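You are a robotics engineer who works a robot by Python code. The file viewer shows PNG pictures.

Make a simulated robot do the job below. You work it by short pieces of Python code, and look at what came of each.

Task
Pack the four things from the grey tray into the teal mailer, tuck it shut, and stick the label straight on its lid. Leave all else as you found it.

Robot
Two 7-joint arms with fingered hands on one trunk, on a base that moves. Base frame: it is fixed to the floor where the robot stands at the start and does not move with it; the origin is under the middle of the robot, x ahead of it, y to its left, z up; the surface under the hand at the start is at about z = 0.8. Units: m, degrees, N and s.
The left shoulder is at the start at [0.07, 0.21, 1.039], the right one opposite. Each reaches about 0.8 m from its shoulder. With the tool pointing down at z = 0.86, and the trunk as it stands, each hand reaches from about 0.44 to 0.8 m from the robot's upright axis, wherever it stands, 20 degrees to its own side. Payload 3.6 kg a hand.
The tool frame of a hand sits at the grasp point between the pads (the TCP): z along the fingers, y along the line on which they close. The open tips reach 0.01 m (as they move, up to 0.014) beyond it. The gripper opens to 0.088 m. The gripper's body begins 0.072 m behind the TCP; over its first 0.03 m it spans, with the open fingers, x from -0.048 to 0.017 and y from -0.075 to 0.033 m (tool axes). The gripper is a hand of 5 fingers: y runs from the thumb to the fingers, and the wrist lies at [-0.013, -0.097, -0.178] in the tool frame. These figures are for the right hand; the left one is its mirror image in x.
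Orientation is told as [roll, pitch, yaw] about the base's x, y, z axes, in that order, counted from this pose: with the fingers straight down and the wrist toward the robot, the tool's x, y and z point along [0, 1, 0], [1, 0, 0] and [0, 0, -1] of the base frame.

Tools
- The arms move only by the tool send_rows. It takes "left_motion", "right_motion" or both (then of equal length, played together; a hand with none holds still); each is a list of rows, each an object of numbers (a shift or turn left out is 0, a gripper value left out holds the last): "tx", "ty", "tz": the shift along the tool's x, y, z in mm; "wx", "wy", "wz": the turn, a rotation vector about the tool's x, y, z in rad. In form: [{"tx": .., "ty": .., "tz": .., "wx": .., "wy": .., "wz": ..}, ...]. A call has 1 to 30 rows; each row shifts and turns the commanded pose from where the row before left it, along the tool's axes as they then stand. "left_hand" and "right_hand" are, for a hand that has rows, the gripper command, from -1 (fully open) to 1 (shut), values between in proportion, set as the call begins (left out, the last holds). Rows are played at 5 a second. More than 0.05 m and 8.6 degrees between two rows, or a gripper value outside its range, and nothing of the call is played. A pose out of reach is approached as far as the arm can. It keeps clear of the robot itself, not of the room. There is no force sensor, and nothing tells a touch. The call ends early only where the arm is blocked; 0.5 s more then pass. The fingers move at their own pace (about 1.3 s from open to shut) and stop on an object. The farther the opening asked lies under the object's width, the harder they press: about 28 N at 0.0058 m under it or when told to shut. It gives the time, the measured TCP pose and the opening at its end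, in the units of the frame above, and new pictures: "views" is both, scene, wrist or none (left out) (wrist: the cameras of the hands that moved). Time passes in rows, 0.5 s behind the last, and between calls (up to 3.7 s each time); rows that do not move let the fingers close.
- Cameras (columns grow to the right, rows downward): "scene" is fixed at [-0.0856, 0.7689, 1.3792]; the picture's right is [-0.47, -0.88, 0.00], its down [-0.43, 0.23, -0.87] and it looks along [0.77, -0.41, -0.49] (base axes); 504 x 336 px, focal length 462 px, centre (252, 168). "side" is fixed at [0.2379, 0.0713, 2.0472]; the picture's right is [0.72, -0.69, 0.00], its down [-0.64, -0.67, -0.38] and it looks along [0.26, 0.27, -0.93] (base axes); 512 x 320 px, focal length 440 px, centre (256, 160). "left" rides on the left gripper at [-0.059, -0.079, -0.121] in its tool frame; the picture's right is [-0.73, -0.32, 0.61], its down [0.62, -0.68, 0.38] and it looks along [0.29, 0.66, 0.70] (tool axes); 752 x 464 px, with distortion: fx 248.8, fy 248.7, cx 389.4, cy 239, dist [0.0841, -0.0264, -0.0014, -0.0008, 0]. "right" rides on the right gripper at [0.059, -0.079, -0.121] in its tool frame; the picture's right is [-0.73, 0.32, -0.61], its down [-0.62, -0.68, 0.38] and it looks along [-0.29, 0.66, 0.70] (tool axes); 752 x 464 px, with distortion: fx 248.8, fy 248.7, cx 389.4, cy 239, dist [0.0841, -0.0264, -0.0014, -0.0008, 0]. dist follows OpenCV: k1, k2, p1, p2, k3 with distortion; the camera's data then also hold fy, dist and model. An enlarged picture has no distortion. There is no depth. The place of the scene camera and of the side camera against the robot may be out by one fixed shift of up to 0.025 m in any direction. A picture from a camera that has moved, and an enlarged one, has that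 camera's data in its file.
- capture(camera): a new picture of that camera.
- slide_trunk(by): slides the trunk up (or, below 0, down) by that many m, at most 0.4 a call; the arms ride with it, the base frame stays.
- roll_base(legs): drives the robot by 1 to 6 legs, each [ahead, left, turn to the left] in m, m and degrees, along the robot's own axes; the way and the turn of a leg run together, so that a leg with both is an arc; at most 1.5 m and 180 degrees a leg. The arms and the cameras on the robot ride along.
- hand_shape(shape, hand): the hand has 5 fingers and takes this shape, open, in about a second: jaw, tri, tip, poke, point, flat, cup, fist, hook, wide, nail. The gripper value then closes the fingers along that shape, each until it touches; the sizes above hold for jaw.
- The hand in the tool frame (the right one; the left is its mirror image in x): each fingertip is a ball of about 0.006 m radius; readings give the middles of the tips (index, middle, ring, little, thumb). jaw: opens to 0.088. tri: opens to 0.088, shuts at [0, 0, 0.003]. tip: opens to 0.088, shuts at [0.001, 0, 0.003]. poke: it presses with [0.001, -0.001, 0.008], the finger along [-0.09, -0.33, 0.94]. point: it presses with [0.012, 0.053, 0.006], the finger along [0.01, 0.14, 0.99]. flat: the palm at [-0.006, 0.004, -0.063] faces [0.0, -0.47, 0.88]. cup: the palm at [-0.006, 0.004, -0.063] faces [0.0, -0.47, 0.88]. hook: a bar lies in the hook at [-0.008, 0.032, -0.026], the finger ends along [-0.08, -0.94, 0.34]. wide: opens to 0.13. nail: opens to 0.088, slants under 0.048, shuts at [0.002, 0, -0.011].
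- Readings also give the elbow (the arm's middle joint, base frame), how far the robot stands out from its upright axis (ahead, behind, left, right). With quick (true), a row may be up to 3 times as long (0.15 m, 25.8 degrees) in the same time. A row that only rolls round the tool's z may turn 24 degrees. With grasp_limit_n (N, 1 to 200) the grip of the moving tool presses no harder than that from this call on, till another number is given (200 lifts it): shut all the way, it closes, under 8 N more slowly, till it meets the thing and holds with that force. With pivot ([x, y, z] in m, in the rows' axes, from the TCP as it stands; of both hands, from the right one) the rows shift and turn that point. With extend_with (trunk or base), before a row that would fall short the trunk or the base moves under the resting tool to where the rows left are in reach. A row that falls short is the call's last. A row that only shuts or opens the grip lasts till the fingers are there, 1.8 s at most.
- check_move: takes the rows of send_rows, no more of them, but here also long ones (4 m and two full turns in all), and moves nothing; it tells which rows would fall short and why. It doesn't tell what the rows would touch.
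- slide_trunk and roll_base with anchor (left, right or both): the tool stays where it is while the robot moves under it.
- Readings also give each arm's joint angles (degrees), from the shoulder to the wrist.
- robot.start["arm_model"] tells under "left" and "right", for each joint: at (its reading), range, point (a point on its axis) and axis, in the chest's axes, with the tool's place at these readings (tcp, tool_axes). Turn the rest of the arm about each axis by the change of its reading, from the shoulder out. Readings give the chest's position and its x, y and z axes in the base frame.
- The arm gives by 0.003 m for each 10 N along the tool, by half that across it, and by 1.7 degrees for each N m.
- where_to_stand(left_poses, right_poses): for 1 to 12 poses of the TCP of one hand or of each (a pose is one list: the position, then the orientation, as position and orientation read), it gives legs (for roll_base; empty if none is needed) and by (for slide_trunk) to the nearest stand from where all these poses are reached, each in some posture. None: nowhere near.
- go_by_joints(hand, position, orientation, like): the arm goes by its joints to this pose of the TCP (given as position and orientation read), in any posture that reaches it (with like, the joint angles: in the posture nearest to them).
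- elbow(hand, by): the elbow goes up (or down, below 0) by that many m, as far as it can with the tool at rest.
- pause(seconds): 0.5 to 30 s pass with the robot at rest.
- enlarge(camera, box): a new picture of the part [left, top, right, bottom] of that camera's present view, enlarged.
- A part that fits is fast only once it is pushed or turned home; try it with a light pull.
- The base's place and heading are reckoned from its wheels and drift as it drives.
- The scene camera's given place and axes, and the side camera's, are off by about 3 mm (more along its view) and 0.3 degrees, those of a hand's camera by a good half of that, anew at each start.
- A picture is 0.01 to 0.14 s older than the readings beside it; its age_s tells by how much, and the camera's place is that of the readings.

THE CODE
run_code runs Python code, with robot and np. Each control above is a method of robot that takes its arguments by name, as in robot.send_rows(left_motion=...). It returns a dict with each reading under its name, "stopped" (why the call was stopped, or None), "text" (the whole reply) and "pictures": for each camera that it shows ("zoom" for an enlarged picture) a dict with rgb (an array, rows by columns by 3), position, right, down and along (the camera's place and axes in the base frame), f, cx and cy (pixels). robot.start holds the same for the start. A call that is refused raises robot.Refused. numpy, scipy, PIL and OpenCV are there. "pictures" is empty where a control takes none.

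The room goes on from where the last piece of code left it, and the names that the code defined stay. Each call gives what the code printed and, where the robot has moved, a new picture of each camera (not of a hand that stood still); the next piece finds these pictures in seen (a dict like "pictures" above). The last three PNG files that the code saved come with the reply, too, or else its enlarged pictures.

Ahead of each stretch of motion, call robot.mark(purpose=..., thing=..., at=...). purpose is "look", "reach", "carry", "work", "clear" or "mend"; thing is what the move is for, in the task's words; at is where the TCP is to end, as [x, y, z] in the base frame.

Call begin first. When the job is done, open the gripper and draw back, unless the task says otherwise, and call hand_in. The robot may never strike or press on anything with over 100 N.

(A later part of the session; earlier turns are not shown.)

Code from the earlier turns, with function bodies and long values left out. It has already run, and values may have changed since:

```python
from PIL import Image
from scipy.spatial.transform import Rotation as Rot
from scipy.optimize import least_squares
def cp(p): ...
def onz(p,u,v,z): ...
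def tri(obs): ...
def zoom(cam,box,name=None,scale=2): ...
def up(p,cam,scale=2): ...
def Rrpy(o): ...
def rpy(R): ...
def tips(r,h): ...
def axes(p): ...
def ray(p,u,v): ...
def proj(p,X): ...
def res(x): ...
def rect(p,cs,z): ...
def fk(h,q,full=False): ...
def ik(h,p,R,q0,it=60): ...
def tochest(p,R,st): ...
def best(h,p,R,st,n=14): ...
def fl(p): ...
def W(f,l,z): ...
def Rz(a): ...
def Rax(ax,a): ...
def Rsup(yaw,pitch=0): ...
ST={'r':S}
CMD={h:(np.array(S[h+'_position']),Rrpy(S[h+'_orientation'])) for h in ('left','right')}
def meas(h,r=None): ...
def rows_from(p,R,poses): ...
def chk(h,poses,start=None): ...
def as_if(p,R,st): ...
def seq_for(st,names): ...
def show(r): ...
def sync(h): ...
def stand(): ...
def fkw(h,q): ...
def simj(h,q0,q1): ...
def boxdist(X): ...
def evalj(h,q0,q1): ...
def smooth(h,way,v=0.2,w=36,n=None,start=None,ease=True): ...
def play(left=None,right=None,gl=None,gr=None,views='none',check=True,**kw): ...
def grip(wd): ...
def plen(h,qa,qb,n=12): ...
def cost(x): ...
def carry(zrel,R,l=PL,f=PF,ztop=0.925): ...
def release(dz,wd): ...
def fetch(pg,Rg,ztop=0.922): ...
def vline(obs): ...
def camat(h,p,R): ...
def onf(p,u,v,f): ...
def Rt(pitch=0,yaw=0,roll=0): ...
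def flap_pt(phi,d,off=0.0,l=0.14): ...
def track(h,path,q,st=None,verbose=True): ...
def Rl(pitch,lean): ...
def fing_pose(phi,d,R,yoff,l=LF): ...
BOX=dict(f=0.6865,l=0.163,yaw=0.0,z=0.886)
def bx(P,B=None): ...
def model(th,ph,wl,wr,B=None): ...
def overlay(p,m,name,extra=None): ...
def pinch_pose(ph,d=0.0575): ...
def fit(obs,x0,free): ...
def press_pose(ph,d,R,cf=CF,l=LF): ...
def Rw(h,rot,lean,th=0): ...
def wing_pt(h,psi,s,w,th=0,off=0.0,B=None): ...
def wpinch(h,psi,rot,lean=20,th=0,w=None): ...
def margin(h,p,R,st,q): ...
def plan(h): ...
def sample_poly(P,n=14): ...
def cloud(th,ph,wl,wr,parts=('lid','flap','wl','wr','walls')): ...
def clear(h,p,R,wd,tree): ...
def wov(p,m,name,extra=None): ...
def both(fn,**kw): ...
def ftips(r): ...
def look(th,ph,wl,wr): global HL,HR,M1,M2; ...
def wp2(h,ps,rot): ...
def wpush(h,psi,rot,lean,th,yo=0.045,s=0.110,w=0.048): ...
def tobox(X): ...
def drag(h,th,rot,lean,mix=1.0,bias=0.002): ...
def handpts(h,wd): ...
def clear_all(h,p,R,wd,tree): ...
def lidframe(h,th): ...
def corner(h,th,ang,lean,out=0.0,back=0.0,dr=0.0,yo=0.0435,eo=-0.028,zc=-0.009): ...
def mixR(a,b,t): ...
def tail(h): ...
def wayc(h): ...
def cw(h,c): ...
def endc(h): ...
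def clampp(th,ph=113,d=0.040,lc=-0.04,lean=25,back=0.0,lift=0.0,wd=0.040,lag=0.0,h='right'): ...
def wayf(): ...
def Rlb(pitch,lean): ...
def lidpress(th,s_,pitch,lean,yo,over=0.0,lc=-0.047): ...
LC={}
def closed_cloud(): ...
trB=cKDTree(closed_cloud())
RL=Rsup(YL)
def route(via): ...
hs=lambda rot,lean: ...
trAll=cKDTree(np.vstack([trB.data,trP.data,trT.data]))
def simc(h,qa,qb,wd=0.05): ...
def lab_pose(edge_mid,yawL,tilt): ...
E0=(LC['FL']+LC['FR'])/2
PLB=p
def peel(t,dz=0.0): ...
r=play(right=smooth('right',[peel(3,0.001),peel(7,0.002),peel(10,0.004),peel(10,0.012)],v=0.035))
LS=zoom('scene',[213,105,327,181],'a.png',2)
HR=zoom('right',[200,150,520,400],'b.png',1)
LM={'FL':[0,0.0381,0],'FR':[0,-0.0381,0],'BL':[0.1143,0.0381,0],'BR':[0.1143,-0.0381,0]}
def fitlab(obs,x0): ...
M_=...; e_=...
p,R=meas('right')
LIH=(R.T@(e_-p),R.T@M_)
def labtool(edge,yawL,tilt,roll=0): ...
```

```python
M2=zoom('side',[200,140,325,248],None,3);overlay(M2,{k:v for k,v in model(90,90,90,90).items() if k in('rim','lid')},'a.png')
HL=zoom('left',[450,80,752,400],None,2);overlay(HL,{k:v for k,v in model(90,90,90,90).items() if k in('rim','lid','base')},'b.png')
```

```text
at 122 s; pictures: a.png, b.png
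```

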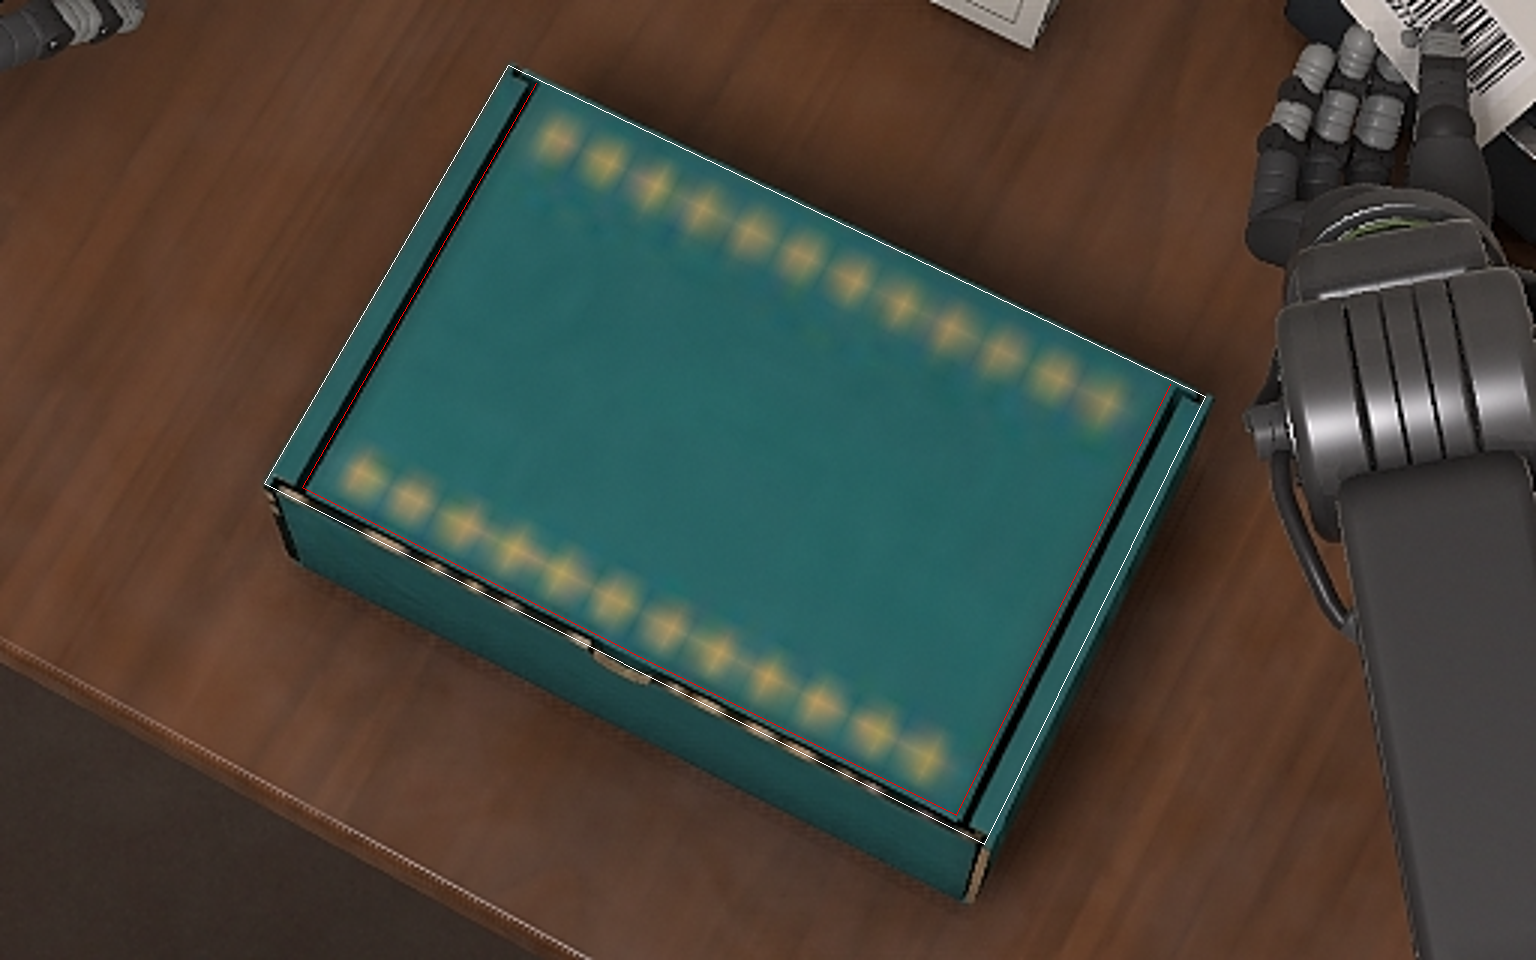

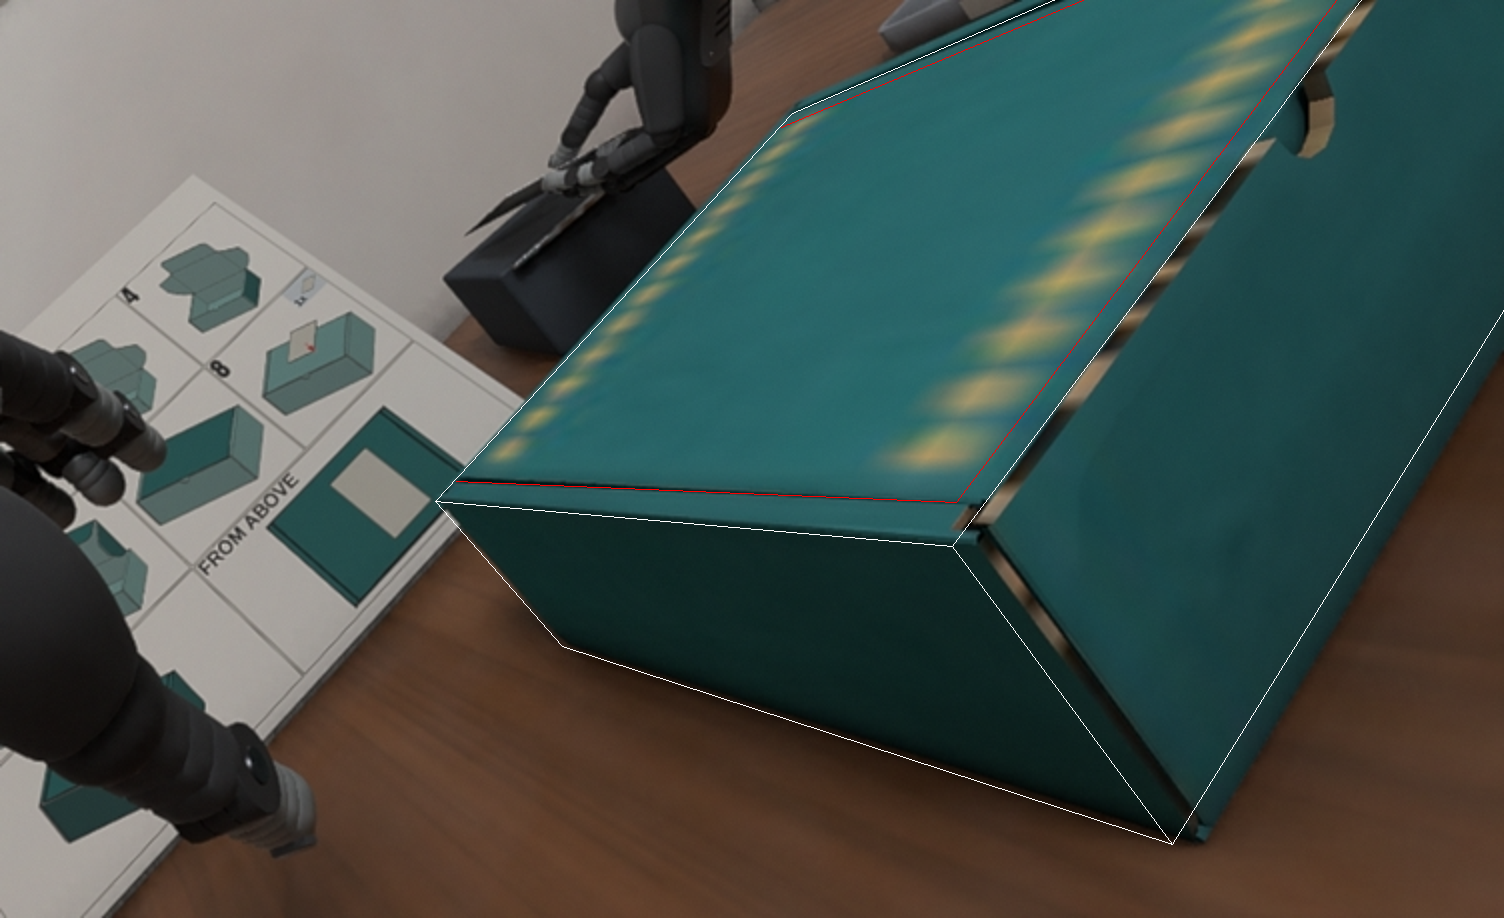

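```python
print(LIH, LM, BOX)
print(CMD)
a=zoom('side',[180,60,400,260],'a.png',4) if False else None
```

```text
(array([-0.0124, -0.0018, -0.0069]), array([[ 0.5818, -0.7861,  0.2087],
       [ 0.0306, -0.2353, -0.9714],
       [ 0.8127,  0.5716, -0.1129]])) {'FL': [0, 0.0381, 0], 'FR': [0, -0.0381, 0], 'BL': [0.1143, 0.0381, 0], 'BR': [0.1143, -0.0381, 0]} {'f': 0.6695, 'l': 0.1605, 'yaw': 1.1389, 'z': 0.886}
{'left': (array([0.4192, 0.5348, 0.965 ]), array([[ 0.1323,  0.7811,  0.6103],
       [ 0.9912, -0.1042, -0.0814],
       [ 0.    ,  0.6157, -0.788 ]])), 'right': (array([0.7591, 0.26  , 0.903 ]), array([[ 0.5505, -0.1736,  0.8166],
       [-0.8289,  0.0024,  0.5594],
       [-0.0991, -0.9848, -0.1426]]))}
at 122 s; pictures: none, as the robot has not moved
```

```python
s=robot.capture(camera='scene')['pictures']['scene'];Image.fromarray(s['rgb']).resize((1008,672),Image.BICUBIC).save('s.png')
s2=robot.capture(camera='side')['pictures']['side'];Image.fromarray(s2['rgb']).resize((1024,640),Image.BICUBIC).save('s2.png')
s3=robot.capture(camera='right')['pictures']['right'];Image.fromarray(s3['rgb']).save('s3.png')
```

```text
at 122 s; pictures: s.png, s2.png, s3.png
```

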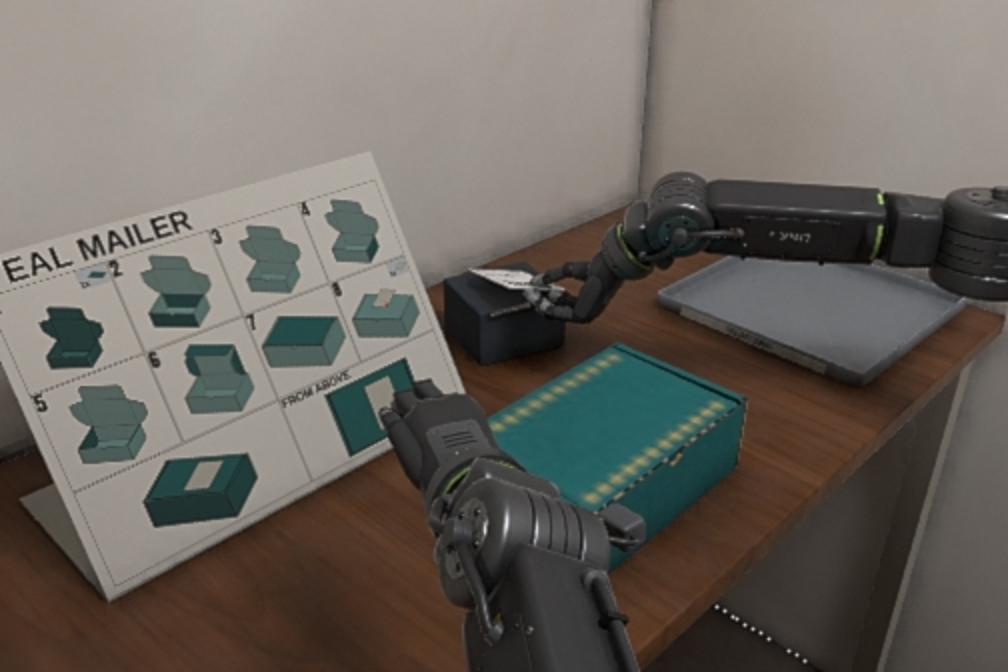

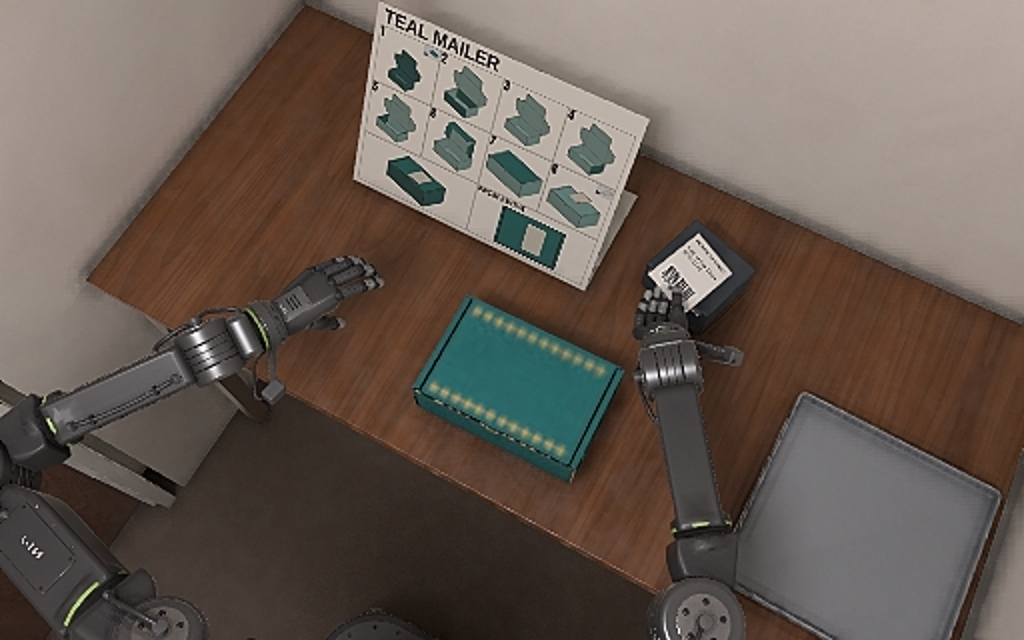

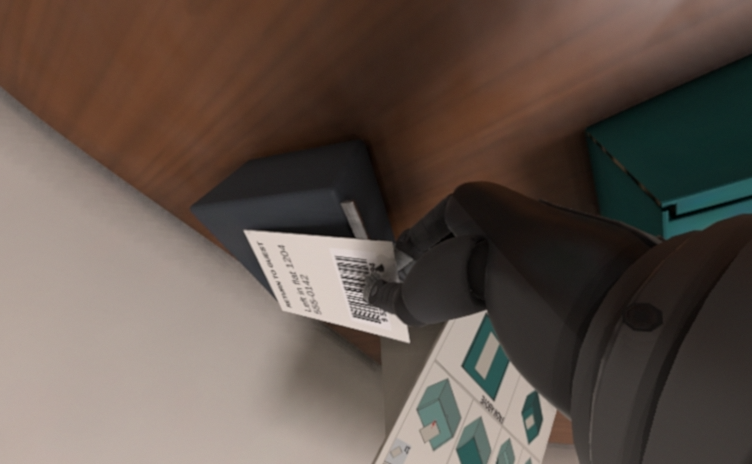

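```python
a=zoom('side',[230,85,300,145],'a.png',2)
b=zoom('side',[180,65,240,115],'b.png',2)
c=zoom('scene',[130,130,230,240],'c.png',2)
print(a['rgb'].shape,b['rgb'].shape,c['rgb'].shape)
```

```text
(640, 1024, 3) (640, 1024, 3) (672, 1008, 3)
at 122 s; pictures: a.png, b.png, c.png
```

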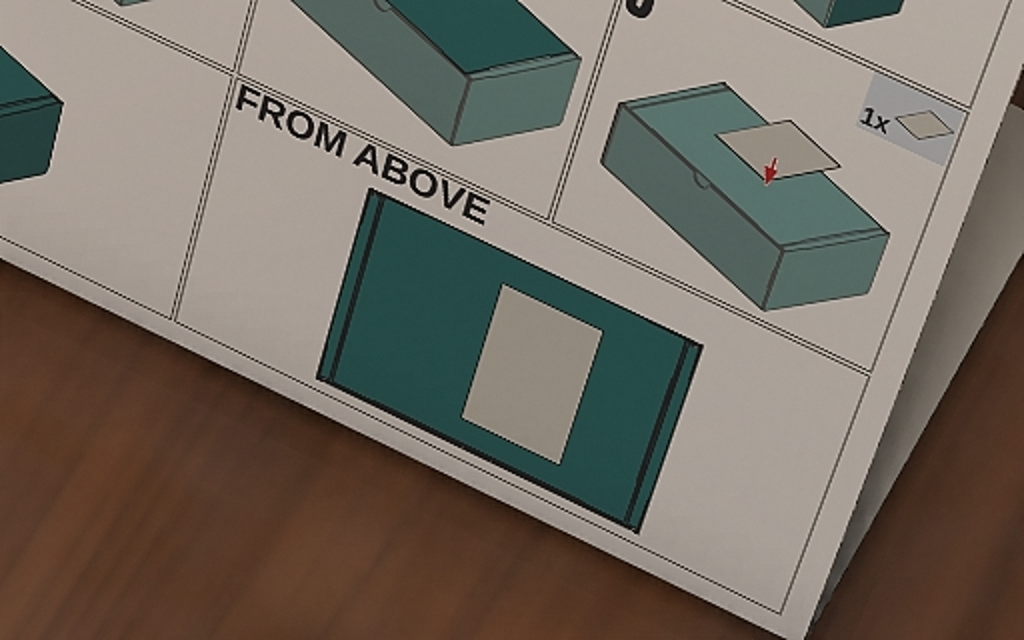

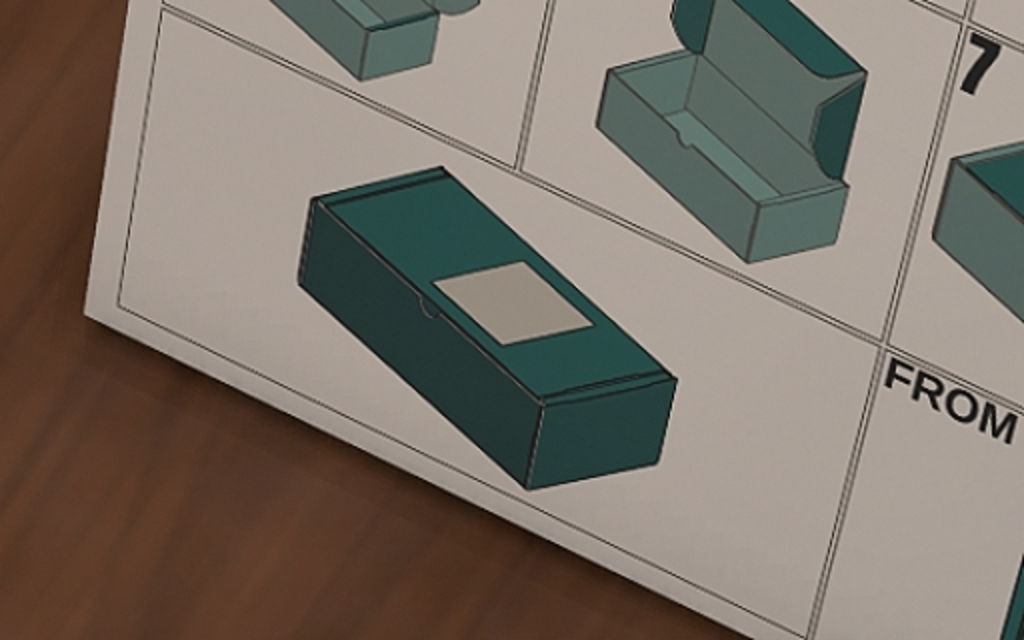

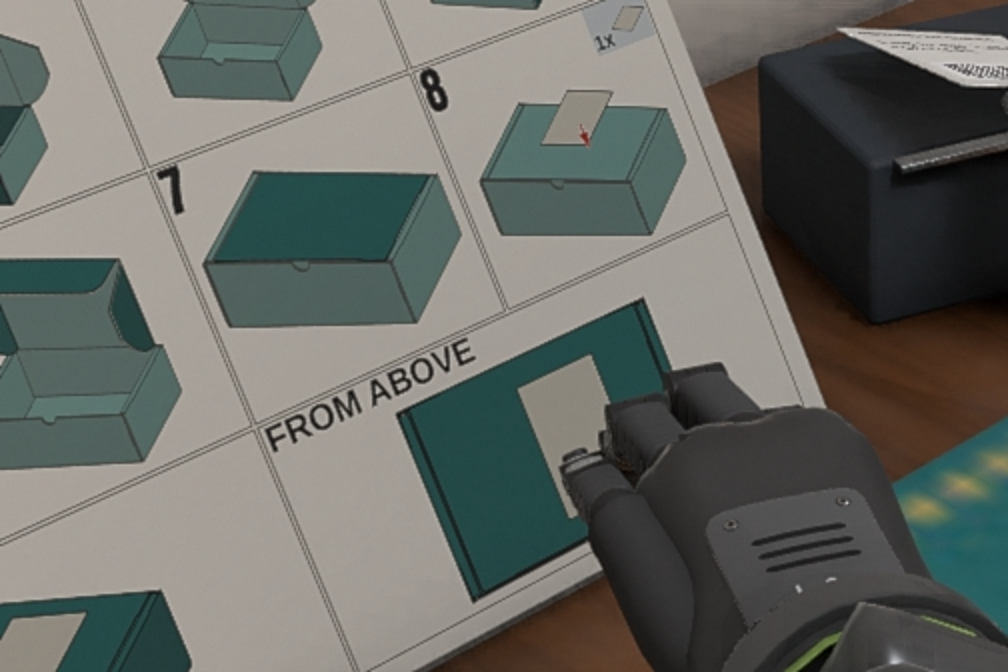

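```python
import cv2
src=np.float32([[371,189],[703,346],[638,532],[318,377]])
Wd,Dp=0.246,0.160
dst=np.float32([[-Wd/2,Dp/2],[Wd/2,Dp/2],[Wd/2,-Dp/2],[-Wd/2,-Dp/2]])
H=cv2.getPerspectiveTransform(src,dst)
L=cv2.perspectiveTransform(np.float32([[[503,284],[604,331],[559,465],[461,418]]]),H)[0]
print(L.round(4),L.mean(0))
print(model(0,90,90,90).keys() if False else '')
```

```text
[[-0.0176  0.0564]
 [ 0.0572  0.0571]
 [ 0.0568 -0.0581]
 [-0.0179 -0.0584]] [ 0.0196 -0.0008]

at 122 s; pictures: none, as the robot has not moved
```

```python
yawL=17.4+BOX['yaw'];fw=Rz(yawL)@np.array([1.,0,0]);lf=Rz(yawL)@np.array([0,1.,0])
cen=bx([-0.078,-0.0196,0])[0];far=cen+0.05715*fw
def labpose(tilt,gap,far_=None,yaw=None,roll=0):
    f_=far if far_ is None else far_;y=yawL if yaw is None else yaw
    d=Rz(y)@np.array([1.,0,0]);t=np.radians(tilt)
    e=f_-0.1143*np.cos(t)*d+np.array([0,0,0.1143*np.sin(t)+gap])
    return labtool(e,y,tilt,roll)
for tilt in (16,18,20,22):
    p,R=labpose(tilt,0);print(tilt,fl(p),rpy(R),clear_all('right',p,R,0.0,trB),clear_all('right',p,R,0.012,trB))
p0,R0c=CMD['right']
pH,RH=labpose(21,0.014)
wayR=[(p0+np.array([-0.004,0.002,0.028]),mixR(R0c,RH,0.12),0.1),(W(0.70,0.07,0.955),mixR(R0c,RH,0.55)),(pH+np.array([0,0,0.012])-0.012*lf+0.01*fw,mixR(R0c,RH,0.95)),(pH,RH,0.08)]
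PR=smooth('right',wayR,v=0.16)
print(len(PR));print(chk('right',PR))
for p,R in PR:
    C=p+R@LIH[0]+(np.array(list(LM.values()))@(R@LIH[1]).T)
    print(fl(p),clear_all('right',p,R,0,trAll),'label z',C[:,2].round(3),'fmax',max(fl(c)[0] for c in C).round(3),'lmax',max(fl(c)[1] for c in C).round(3))
for yw in (-50,-65,-80):
    RL=Rt(0,yw);pL=far-0.012*fw+np.array([0,0,0.012])
    PL=smooth('left',[(pL+0.06*lf+np.array([0,0,0.05]),RL),(pL,RL)]);print(yw,len(PL),chk('left',PL));
    try: print(track('left',PL,ST['r']['left_joint angles']))
    except Exception as e: print(e)
```

```text
16 [0.5517 0.1323 0.914 ] [   6.9017   70.4303 -116.8345] {'index': 6, 'middle': -2, 'ring': 2, 'little': 17, 'thumb': 25} {'index': 3, 'middle': -4, 'ring': 0, 'little': 13}
18 [0.5528 0.1323 0.9174] [   2.9858   68.9617 -120.5075] {'index': 10, 'middle': 2, 'ring': 7, 'little': 22, 'thumb': 28} {'index': 7, 'middle': 0, 'ring': 5, 'little': 17}
20 [0.5539 0.1324 0.9208] [  -0.4288   67.4149 -123.6781] {'index': 14, 'middle': 7, 'ring': 12, 'little': 27} {'index': 12, 'middle': 4, 'ring': 10, 'little': 22}
22 [0.5552 0.1324 0.9241] [  -3.4194   65.8048 -126.4232] {'index': 18, 'middle': 11, 'ring': 16} {'index': 16, 'middle': 9, 'ring': 14, 'little': 26}
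12
every row is in reach
right fingertips at the last pose, as now bent (base frame): [[0.495, 0.291, 0.931], [0.484, 0.3, 0.933], [0.471, 0.305, 0.937], [0.455, 0.304, 0.941], [0.493, 0.295, 0.94]]
[0.8019 0.0215 0.912 ] {'index': 30} label z [0.924 0.908 0.901 0.884] fmax 0.912 lmax 0.066
[0.7992 0.024  0.9302] {} label z [0.942 0.927 0.917 0.902] fmax 0.908 lmax 0.069
[0.7852 0.0316 0.9406] {} label z [0.951 0.938 0.924 0.911] fmax 0.893 lmax 0.077
[0.7545 0.0462 0.9491] {} label z [0.958 0.948 0.93  0.919] fmax 0.861 lmax 0.091
[0.7186 0.0622 0.9541] {} label z [0.962 0.954 0.932 0.923] fmax 0.823 lmax 0.107
[0.687  0.075  0.9549] {} label z [0.962 0.956 0.93  0.923] fmax 0.79 lmax 0.12
[0.6529 0.0874 0.9544] {} label z [0.961 0.956 0.927 0.922] fmax 0.754 lmax 0.132
[0.6181 0.0996 0.9531] {} label z [0.959 0.956 0.923 0.919] fmax 0.717 lmax 0.145
[0.5875 0.1107 0.9513] {} label z [0.957 0.955 0.919 0.917] fmax 0.685 lmax 0.155
[0.5664 0.1197 0.9487] {} label z [0.954 0.953 0.914 0.913] fmax 0.662 lmax 0.164
[0.5565 0.1286 0.941 ] {'middle': 27} label z [0.946 0.945 0.905 0.905] fmax 0.652 lmax 0.174
[0.5545 0.1324 0.9364] {'middle': 23, 'ring': 28} label z [0.941 0.941 0.9   0.9  ] fmax 0.65 lmax 0.179
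-50 10 every row is in reach
left fingertips at the last pose, as now bent (base frame): [[0.598, 0.296, 0.895], [0.605, 0.308, 0.895], [0.614, 0.319, 0.898], [0.621, 0.33, 0.912], [0.527, 0.347, 0.895]]
[(array([ 61.,  80., -56., 119.,  65., -27.,  25.]), np.float64(0.0), 25), (array([ 66.,  72., -56., 114.,  71., -37.,  16.]), np.float64(0.0), 30), (array([ 71.,  64., -58., 109.,  75., -46.,  11.]), np.float64(0.0001), 35), (array([ 77.,  56., -62., 103.,  78., -53.,   7.]), np.float64(0.0001), 28), (array([ 83.,  49., -67.,  96.,  82., -58.,   3.]), np.float64(0.0001), 23), (array([ 89.,  42., -74.,  88.,  88., -61.,  -0.]), np.float64(0.0), 20), (array([ 95.,  35., -82.,  80.,  95., -63.,  -4.]), np.float64(0.0002), 18), (array([ 97.,  30., -87.,  77.,  97., -61.,  -4.]), np.float64(0.0002), 20), (array([ 96.,  27., -91.,  76.,  96., -56.,  -1.]), np.float64(0.0), 25), (array([ 96.,  26., -93.,  76.,  95., -54.,   0.]), np.float64(0.0), 27)]
-65 11 every row is in reach
left fingertips at the last pose, as now bent (base frame): [[0.59, 0.288, 0.895], [0.6, 0.297, 0.895], [0.611, 0.306, 0.898], [0.621, 0.315, 0.912], [0.535, 0.355, 0.895]]
[(array([ 61.,  81., -56., 119.,  67., -25.,  23.]), np.float64(0.0), 25), (array([ 66.,  74., -57., 114.,  77., -34.,   9.]), np.float64(0.0), 30), (array([ 70.,  67., -58., 108.,  83., -42.,   1.]), np.float64(0.0001), 36), (array([ 74.,  60., -60., 102.,  87., -49.,  -5.]), np.float64(0.0), 32), (array([ 79.,  53., -63.,  96.,  90., -55., -10.]), np.float64(0.0001), 26), (array([ 85.,  47., -69.,  89.,  95., -59., -15.]), np.float64(0.0001), 22), (array([ 90.,  41., -76.,  81., 100., -62., -20.]), np.float64(0.0001), 19), (array([ 96.,  33., -84.,  73., 108., -65., -26.]), np.float64(0.0), 16), (array([ 98.,  28., -89.,  69., 111.,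 -63., -27.]), np.float64(0.0002), 18), (array([ 97.,  25., -92.,  69., 111., -59., -25.]), np.float64(0.0), 22), (array([ 96.,  24., -94.,  68., 110., -57., -25.]), np.float64(0.0), 24)]
-80 13 every row is in reach
left fingertips at the last pose, as now bent (base frame): [[0.579, 0.282, 0.895], [0.592, 0.289, 0.895], [0.605, 0.294, 0.898], [0.616, 0.3, 0.912], [0.544, 0.362, 0.895]]
[(array([ 61.,  82., -56., 119.,  68., -24.,  21.]), np.float64(0.0), 25), (array([ 65.,  77., -57., 114.,  82., -30.,   5.]), np.float64(0.0002), 30), (array([ 68.,  71., -57., 108.,  90., -37.,  -6.]), np.float64(0.0001), 36), (array([ 71.,  65., -58., 103.,  94., -45., -14.]), np.float64(0.0), 36), (array([ 75.,  59., -60.,  97.,  97., -51., -20.]), np.float64(0.0), 30), (array([ 79.,  54., -63.,  91., 100., -57., -25.]), np.float64(0.0001), 24), (array([ 84.,  48., -68.,  85., 104., -61., -30.]), np.float64(0.0002), 20), (array([ 90.,  42., -75.,  78., 110., -64., -36.]), np.float64(0.0001), 17), (array([ 96.,  36., -84.,  70., 116., -67., -42.]), np.float64(0.0001), 14), (array([100.,  28., -92.,  61., 124., -70., -49.]), np.float64(0.0001), 11), (array([102.,  24., -98.,  58., 129., -68., -51.]), np.float64(0.0), 13), (array([100.,  20., -99.,  58., 128., -64., -50.]), np.float64(0.0), 17), (array([ 98.,  19., -99.,  58., 127., -62., -49.]), np.float64(0.0), 19)]
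at 122 s; pictures: scene, side
```

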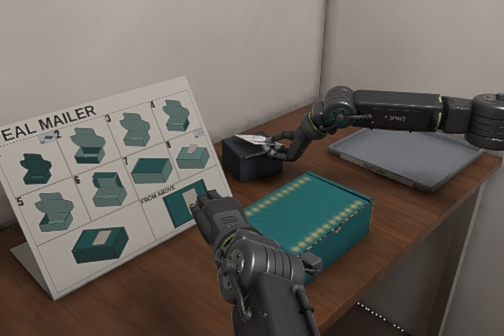

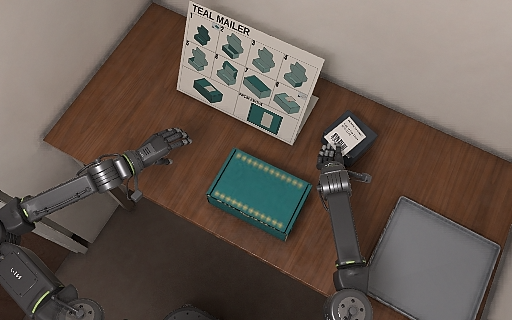

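```python
ps=zoom('side',[180,0,340,160],'a.png',1)
sd=robot.capture(camera='side')['pictures']['side']
print(ps['rgb'].shape)
p=dict(ps)
# card's bottom right corner
full=zoom('side',[280,134,312,154],'b.png',1)
RLp=Rt(0,-60);pin=far-0.012*fw
pre=pin+0.075*lf-0.01*fw+np.array([0,0,0.06])
pl0,Rl0=CMD['left']
wayL=[(0.5*(pl0+pre)+np.array([0,0,0.008]),mixR(Rl0,RLp,0.5)),(pre,RLp)]
PL=smooth('left',wayL,v=0.16,n=len(PR));print(chk('left',PL))
for p,R in PL: print(fl(p),clear_all('left',p,R,0.04,trAll))
```

```text
(320, 512, 3)
every row is in reach
left fingertips at the last pose, as now bent (base frame): [[0.559, 0.358, 0.943], [0.568, 0.368, 0.943], [0.579, 0.378, 0.946], [0.587, 0.388, 0.96], [0.498, 0.421, 0.943]]
[0.5624 0.3789 0.965 ] {}
[0.5683 0.3636 0.9649] {}
[0.5744 0.3477 0.9647] {}
[0.5805 0.3318 0.9644] {}
[0.5867 0.3159 0.964 ] {}
[0.5928 0.3    0.9635] {}
[0.5989 0.2841 0.9623] {}
[0.605  0.2682 0.9598] {}
[0.6112 0.2524 0.9564] {}
[0.6173 0.2365 0.9522] {}
[0.6232 0.2211 0.9478] {}
[0.6256 0.215  0.946 ] {}
at 122 s; pictures: scene, side, a.png, b.png
```

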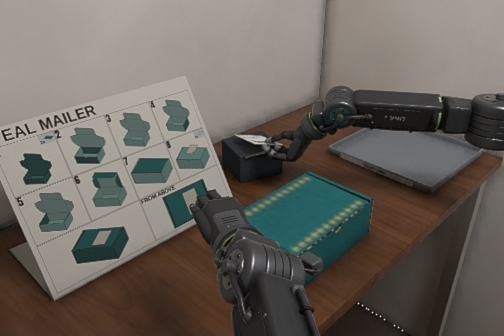

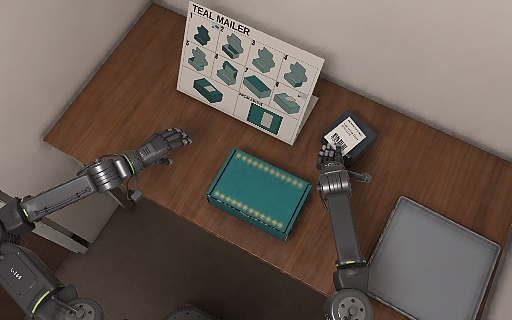

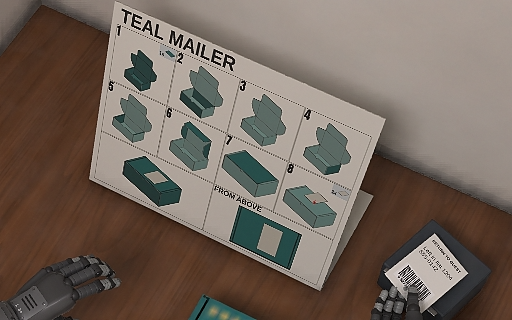

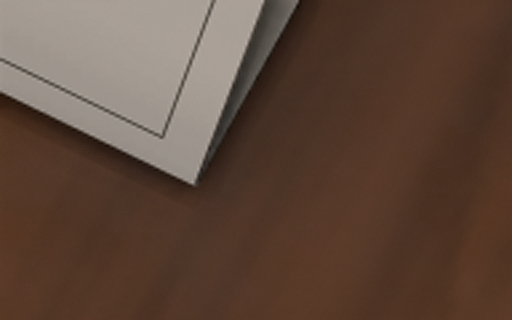

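```python
cc=onz(full,196,185,0.803);print('card corner',fl(cc))
assert fl(cc)[1]>0.13 and fl(cc)[0]>0.77
robot.mark(purpose='carry',thing='the label',at=[float(x) for x in pH])
r=play(left=PL,right=PR,gl=1.0,gr=1.0,grasp_limit_n=8)
ftips(r)
a=zoom('right',[150,100,570,440],'a.png',1)
b=zoom('side',[200,140,325,248],'b.png',2)
c=zoom('scene',[200,130,400,280],'c.png',2)
```

```text
card corner [0.7902 0.1487 0.803 ]
t 125.2 stopped None base [-0.0134, 0.1119, 17.8] chest z 1.0468
left [0.5308, 0.391, 0.9459] [0.6234 0.2144 0.9459] [0.1, -0.3, -42.8] w 0.0 q [86.5, 33.8, -69.5, 77.6, 94.3, -71.8, -18.3] elb [0.3575 0.4667 1.0399]
right [0.4901, 0.2909, 0.9364] [0.5547 0.131  0.9364] [-2.1, 66.5, -125.0] w 0.0002 q [98.3, 28.8, -90.6, 108.2, -101.4, 68.2, 43.9] elb [ 0.3695 -0.2189  1.0846]
left err [-2.1216 -0.6602 -0.1   ] 0.37
right err [ 0.1259 -1.3558 -0.0137] 0.25
left [[0.62, 0.2104, 0.9433], [0.6323, 0.2183, 0.9432], [0.6453, 0.2237, 0.9455], [0.6576, 0.2281, 0.956], [0.6217, 0.2176, 0.9438]]
right [[0.5587, 0.1285, 0.9299], [0.55, 0.1402, 0.9343], [0.5393, 0.1484, 0.9384], [0.5258, 0.1523, 0.9405], [0.5585, 0.1327, 0.9397]]
at 125 s; pictures: scene, right, left, side, a.png, b.png, c.png
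```

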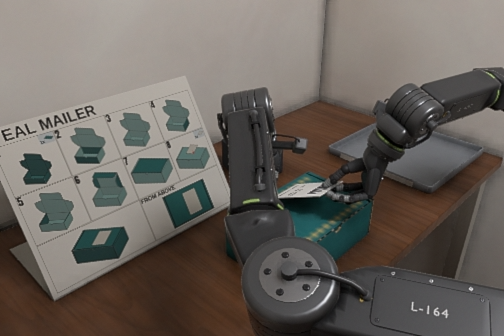

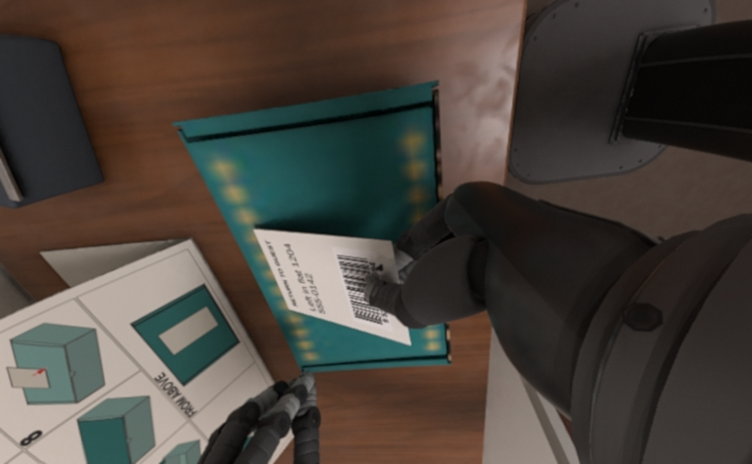

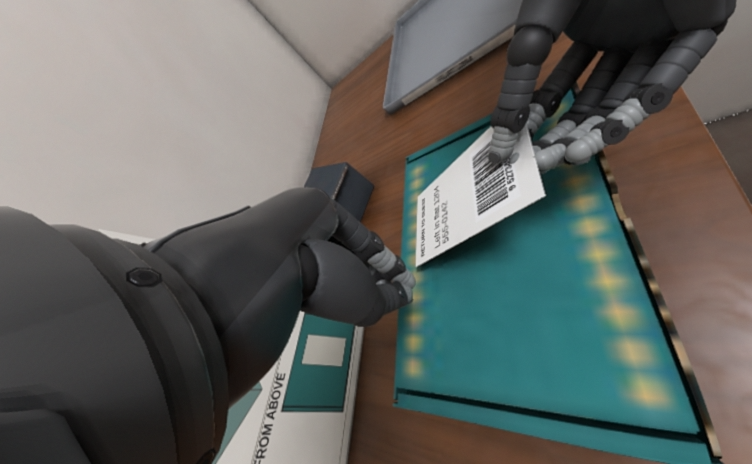

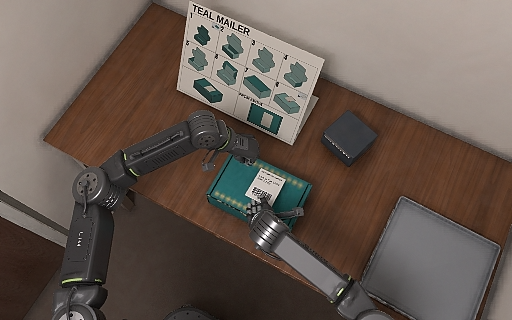

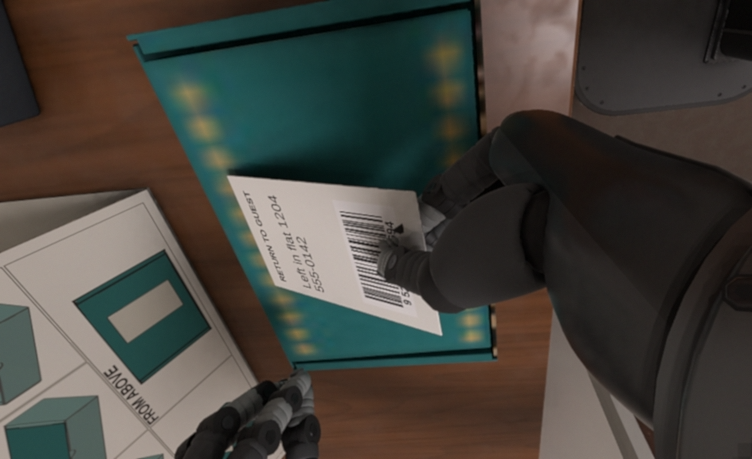

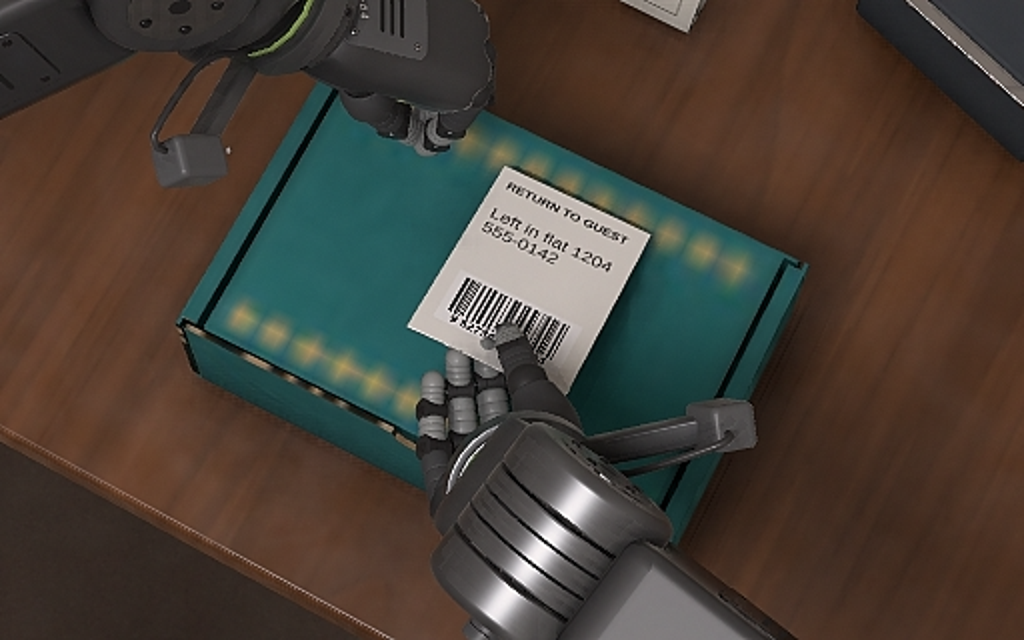

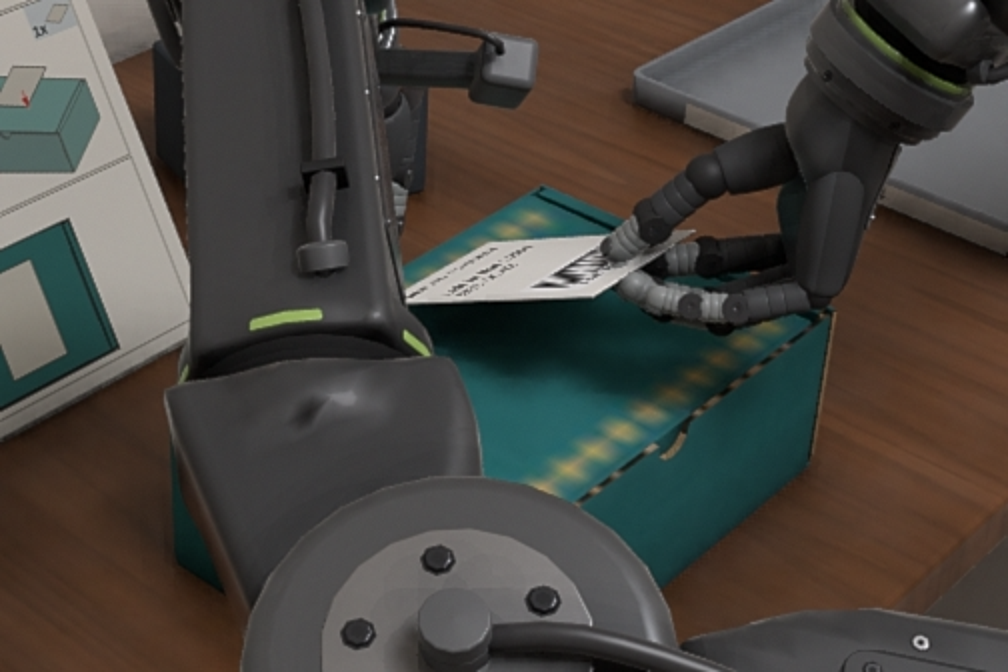

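```python
d=zoom('left',[390,100,600,290],'d.png',1)
e=zoom('right',[230,200,430,360],'e.png',1)
obs=[(a,227,175,'BR'),(a,275,285,'BL'),(a,441.5,334,'FL'),(a,416,191,'FR'),(b,505,166,'BL'),(b,651,233,'BR'),(b,408,326,'FL'),(c,594,297,'FL'),(c,695,231,'FR'),(c,494,241,'BR')]
E,M=fitlab(obs,list(pH+RH@LIH[0])+[yawL,21,0])
C=E+np.array(list(LM.values()))@M.T
print({k:fl(x).round(4) for k,x in zip(LM,C)})
overlay(b,{k:v for k,v in model(90,90,90,90).items() if k in('rim','lid')},'b.png',C)
```

```text
edge [0.4775 0.2936 0.9417] [0.5434 0.1374 0.9417] yaw,pitch,roll [20.6 24.1  2.6] rms 0.92
{'FL': array([0.542 , 0.1754, 0.9433]), 'FR': array([0.5448, 0.0994, 0.9401]), 'BL': array([0.6462, 0.1812, 0.8966]), 'BR': array([0.649 , 0.1051, 0.8934])}
at 125 s; pictures: d.png, e.png, b.png
```

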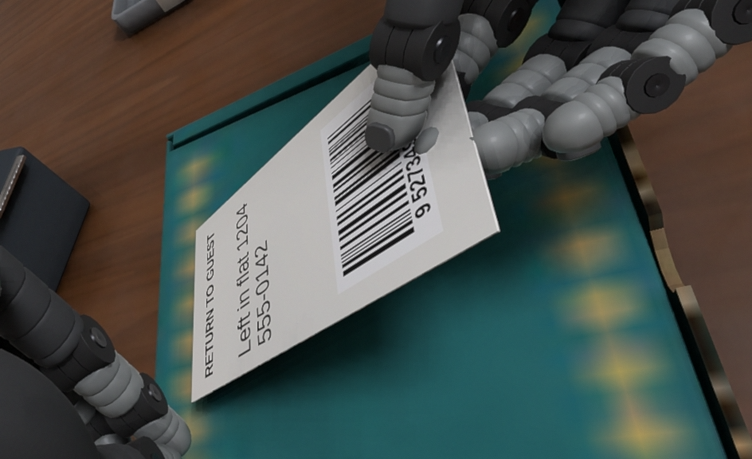

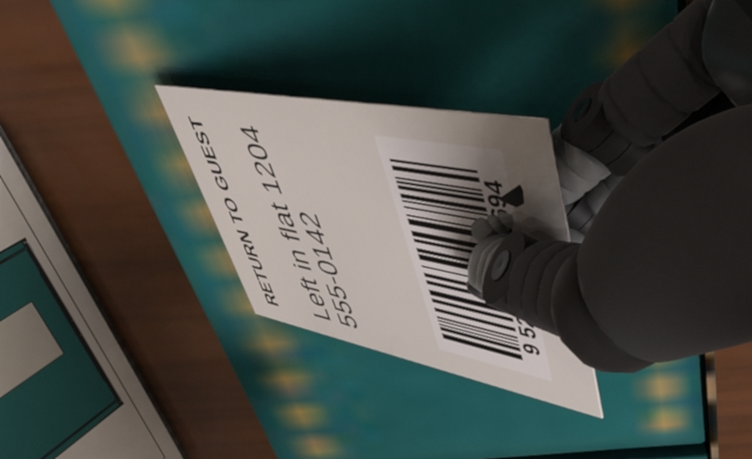

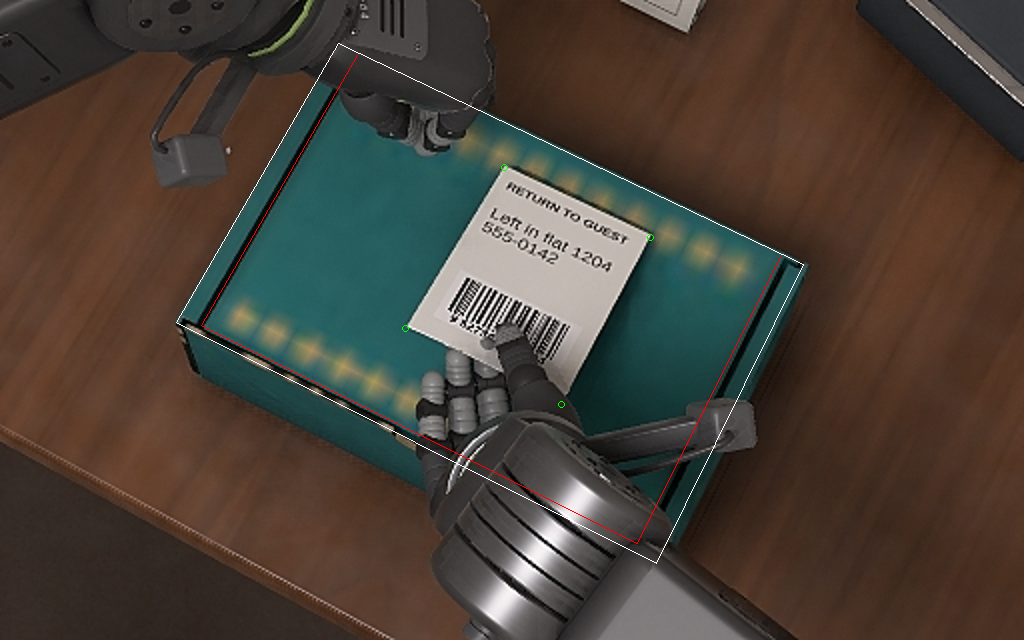

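```python
oR=[(e,155,85,'BR'),(e,256,314,'BL'),(e,603,417,'FL'),(e,548,118,'FR')]
oL=[(d,193,402,'BL'),(d,198,228,'BR'),(d,500,232,'FL')]
oS=[(b,505,166,'BL'),(b,651,233,'BR'),(b,408,326,'FL')]
x0=list(E)+[20.6,24,2.6]
print('R');fitlab(oR,x0);print('RL');E2,M2=fitlab(oR+oL,x0);print('RS');fitlab(oR+oS,x0);print('all');E3,M3=fitlab(oR+oL+oS+obs[7:],x0)
rr=zoom('right',[150,60,480,400],'a.png',2);ll=zoom('left',[370,70,740,464],'c.png',2)
mm={k:v for k,v in model(90,90,90,90).items() if k in('rim','lid')}
C=E3+np.array(list(LM.values()))@M3.T
overlay(rr,mm,'a.png',C);overlay(ll,mm,'c.png',C)
```

```text
R
edge [0.4762 0.2907 0.9442] [0.5414 0.135  0.9442] yaw,pitch,roll [21.1 24.7  2.7] rms 0.03
RL
edge [0.4761 0.2922 0.9427] [0.5417 0.1364 0.9427] yaw,pitch,roll [20.7 24.6  2.6] rms 0.35
RS
edge [0.4772 0.293  0.9419] [0.543  0.1369 0.9419] yaw,pitch,roll [20.9 24.   3.3] rms 0.89
all
edge [0.4771 0.2934 0.9423] [0.543  0.1373 0.9423] yaw,pitch,roll [20.5 24.5  2.4] rms 0.97
at 125 s; pictures: a.png, c.png
```

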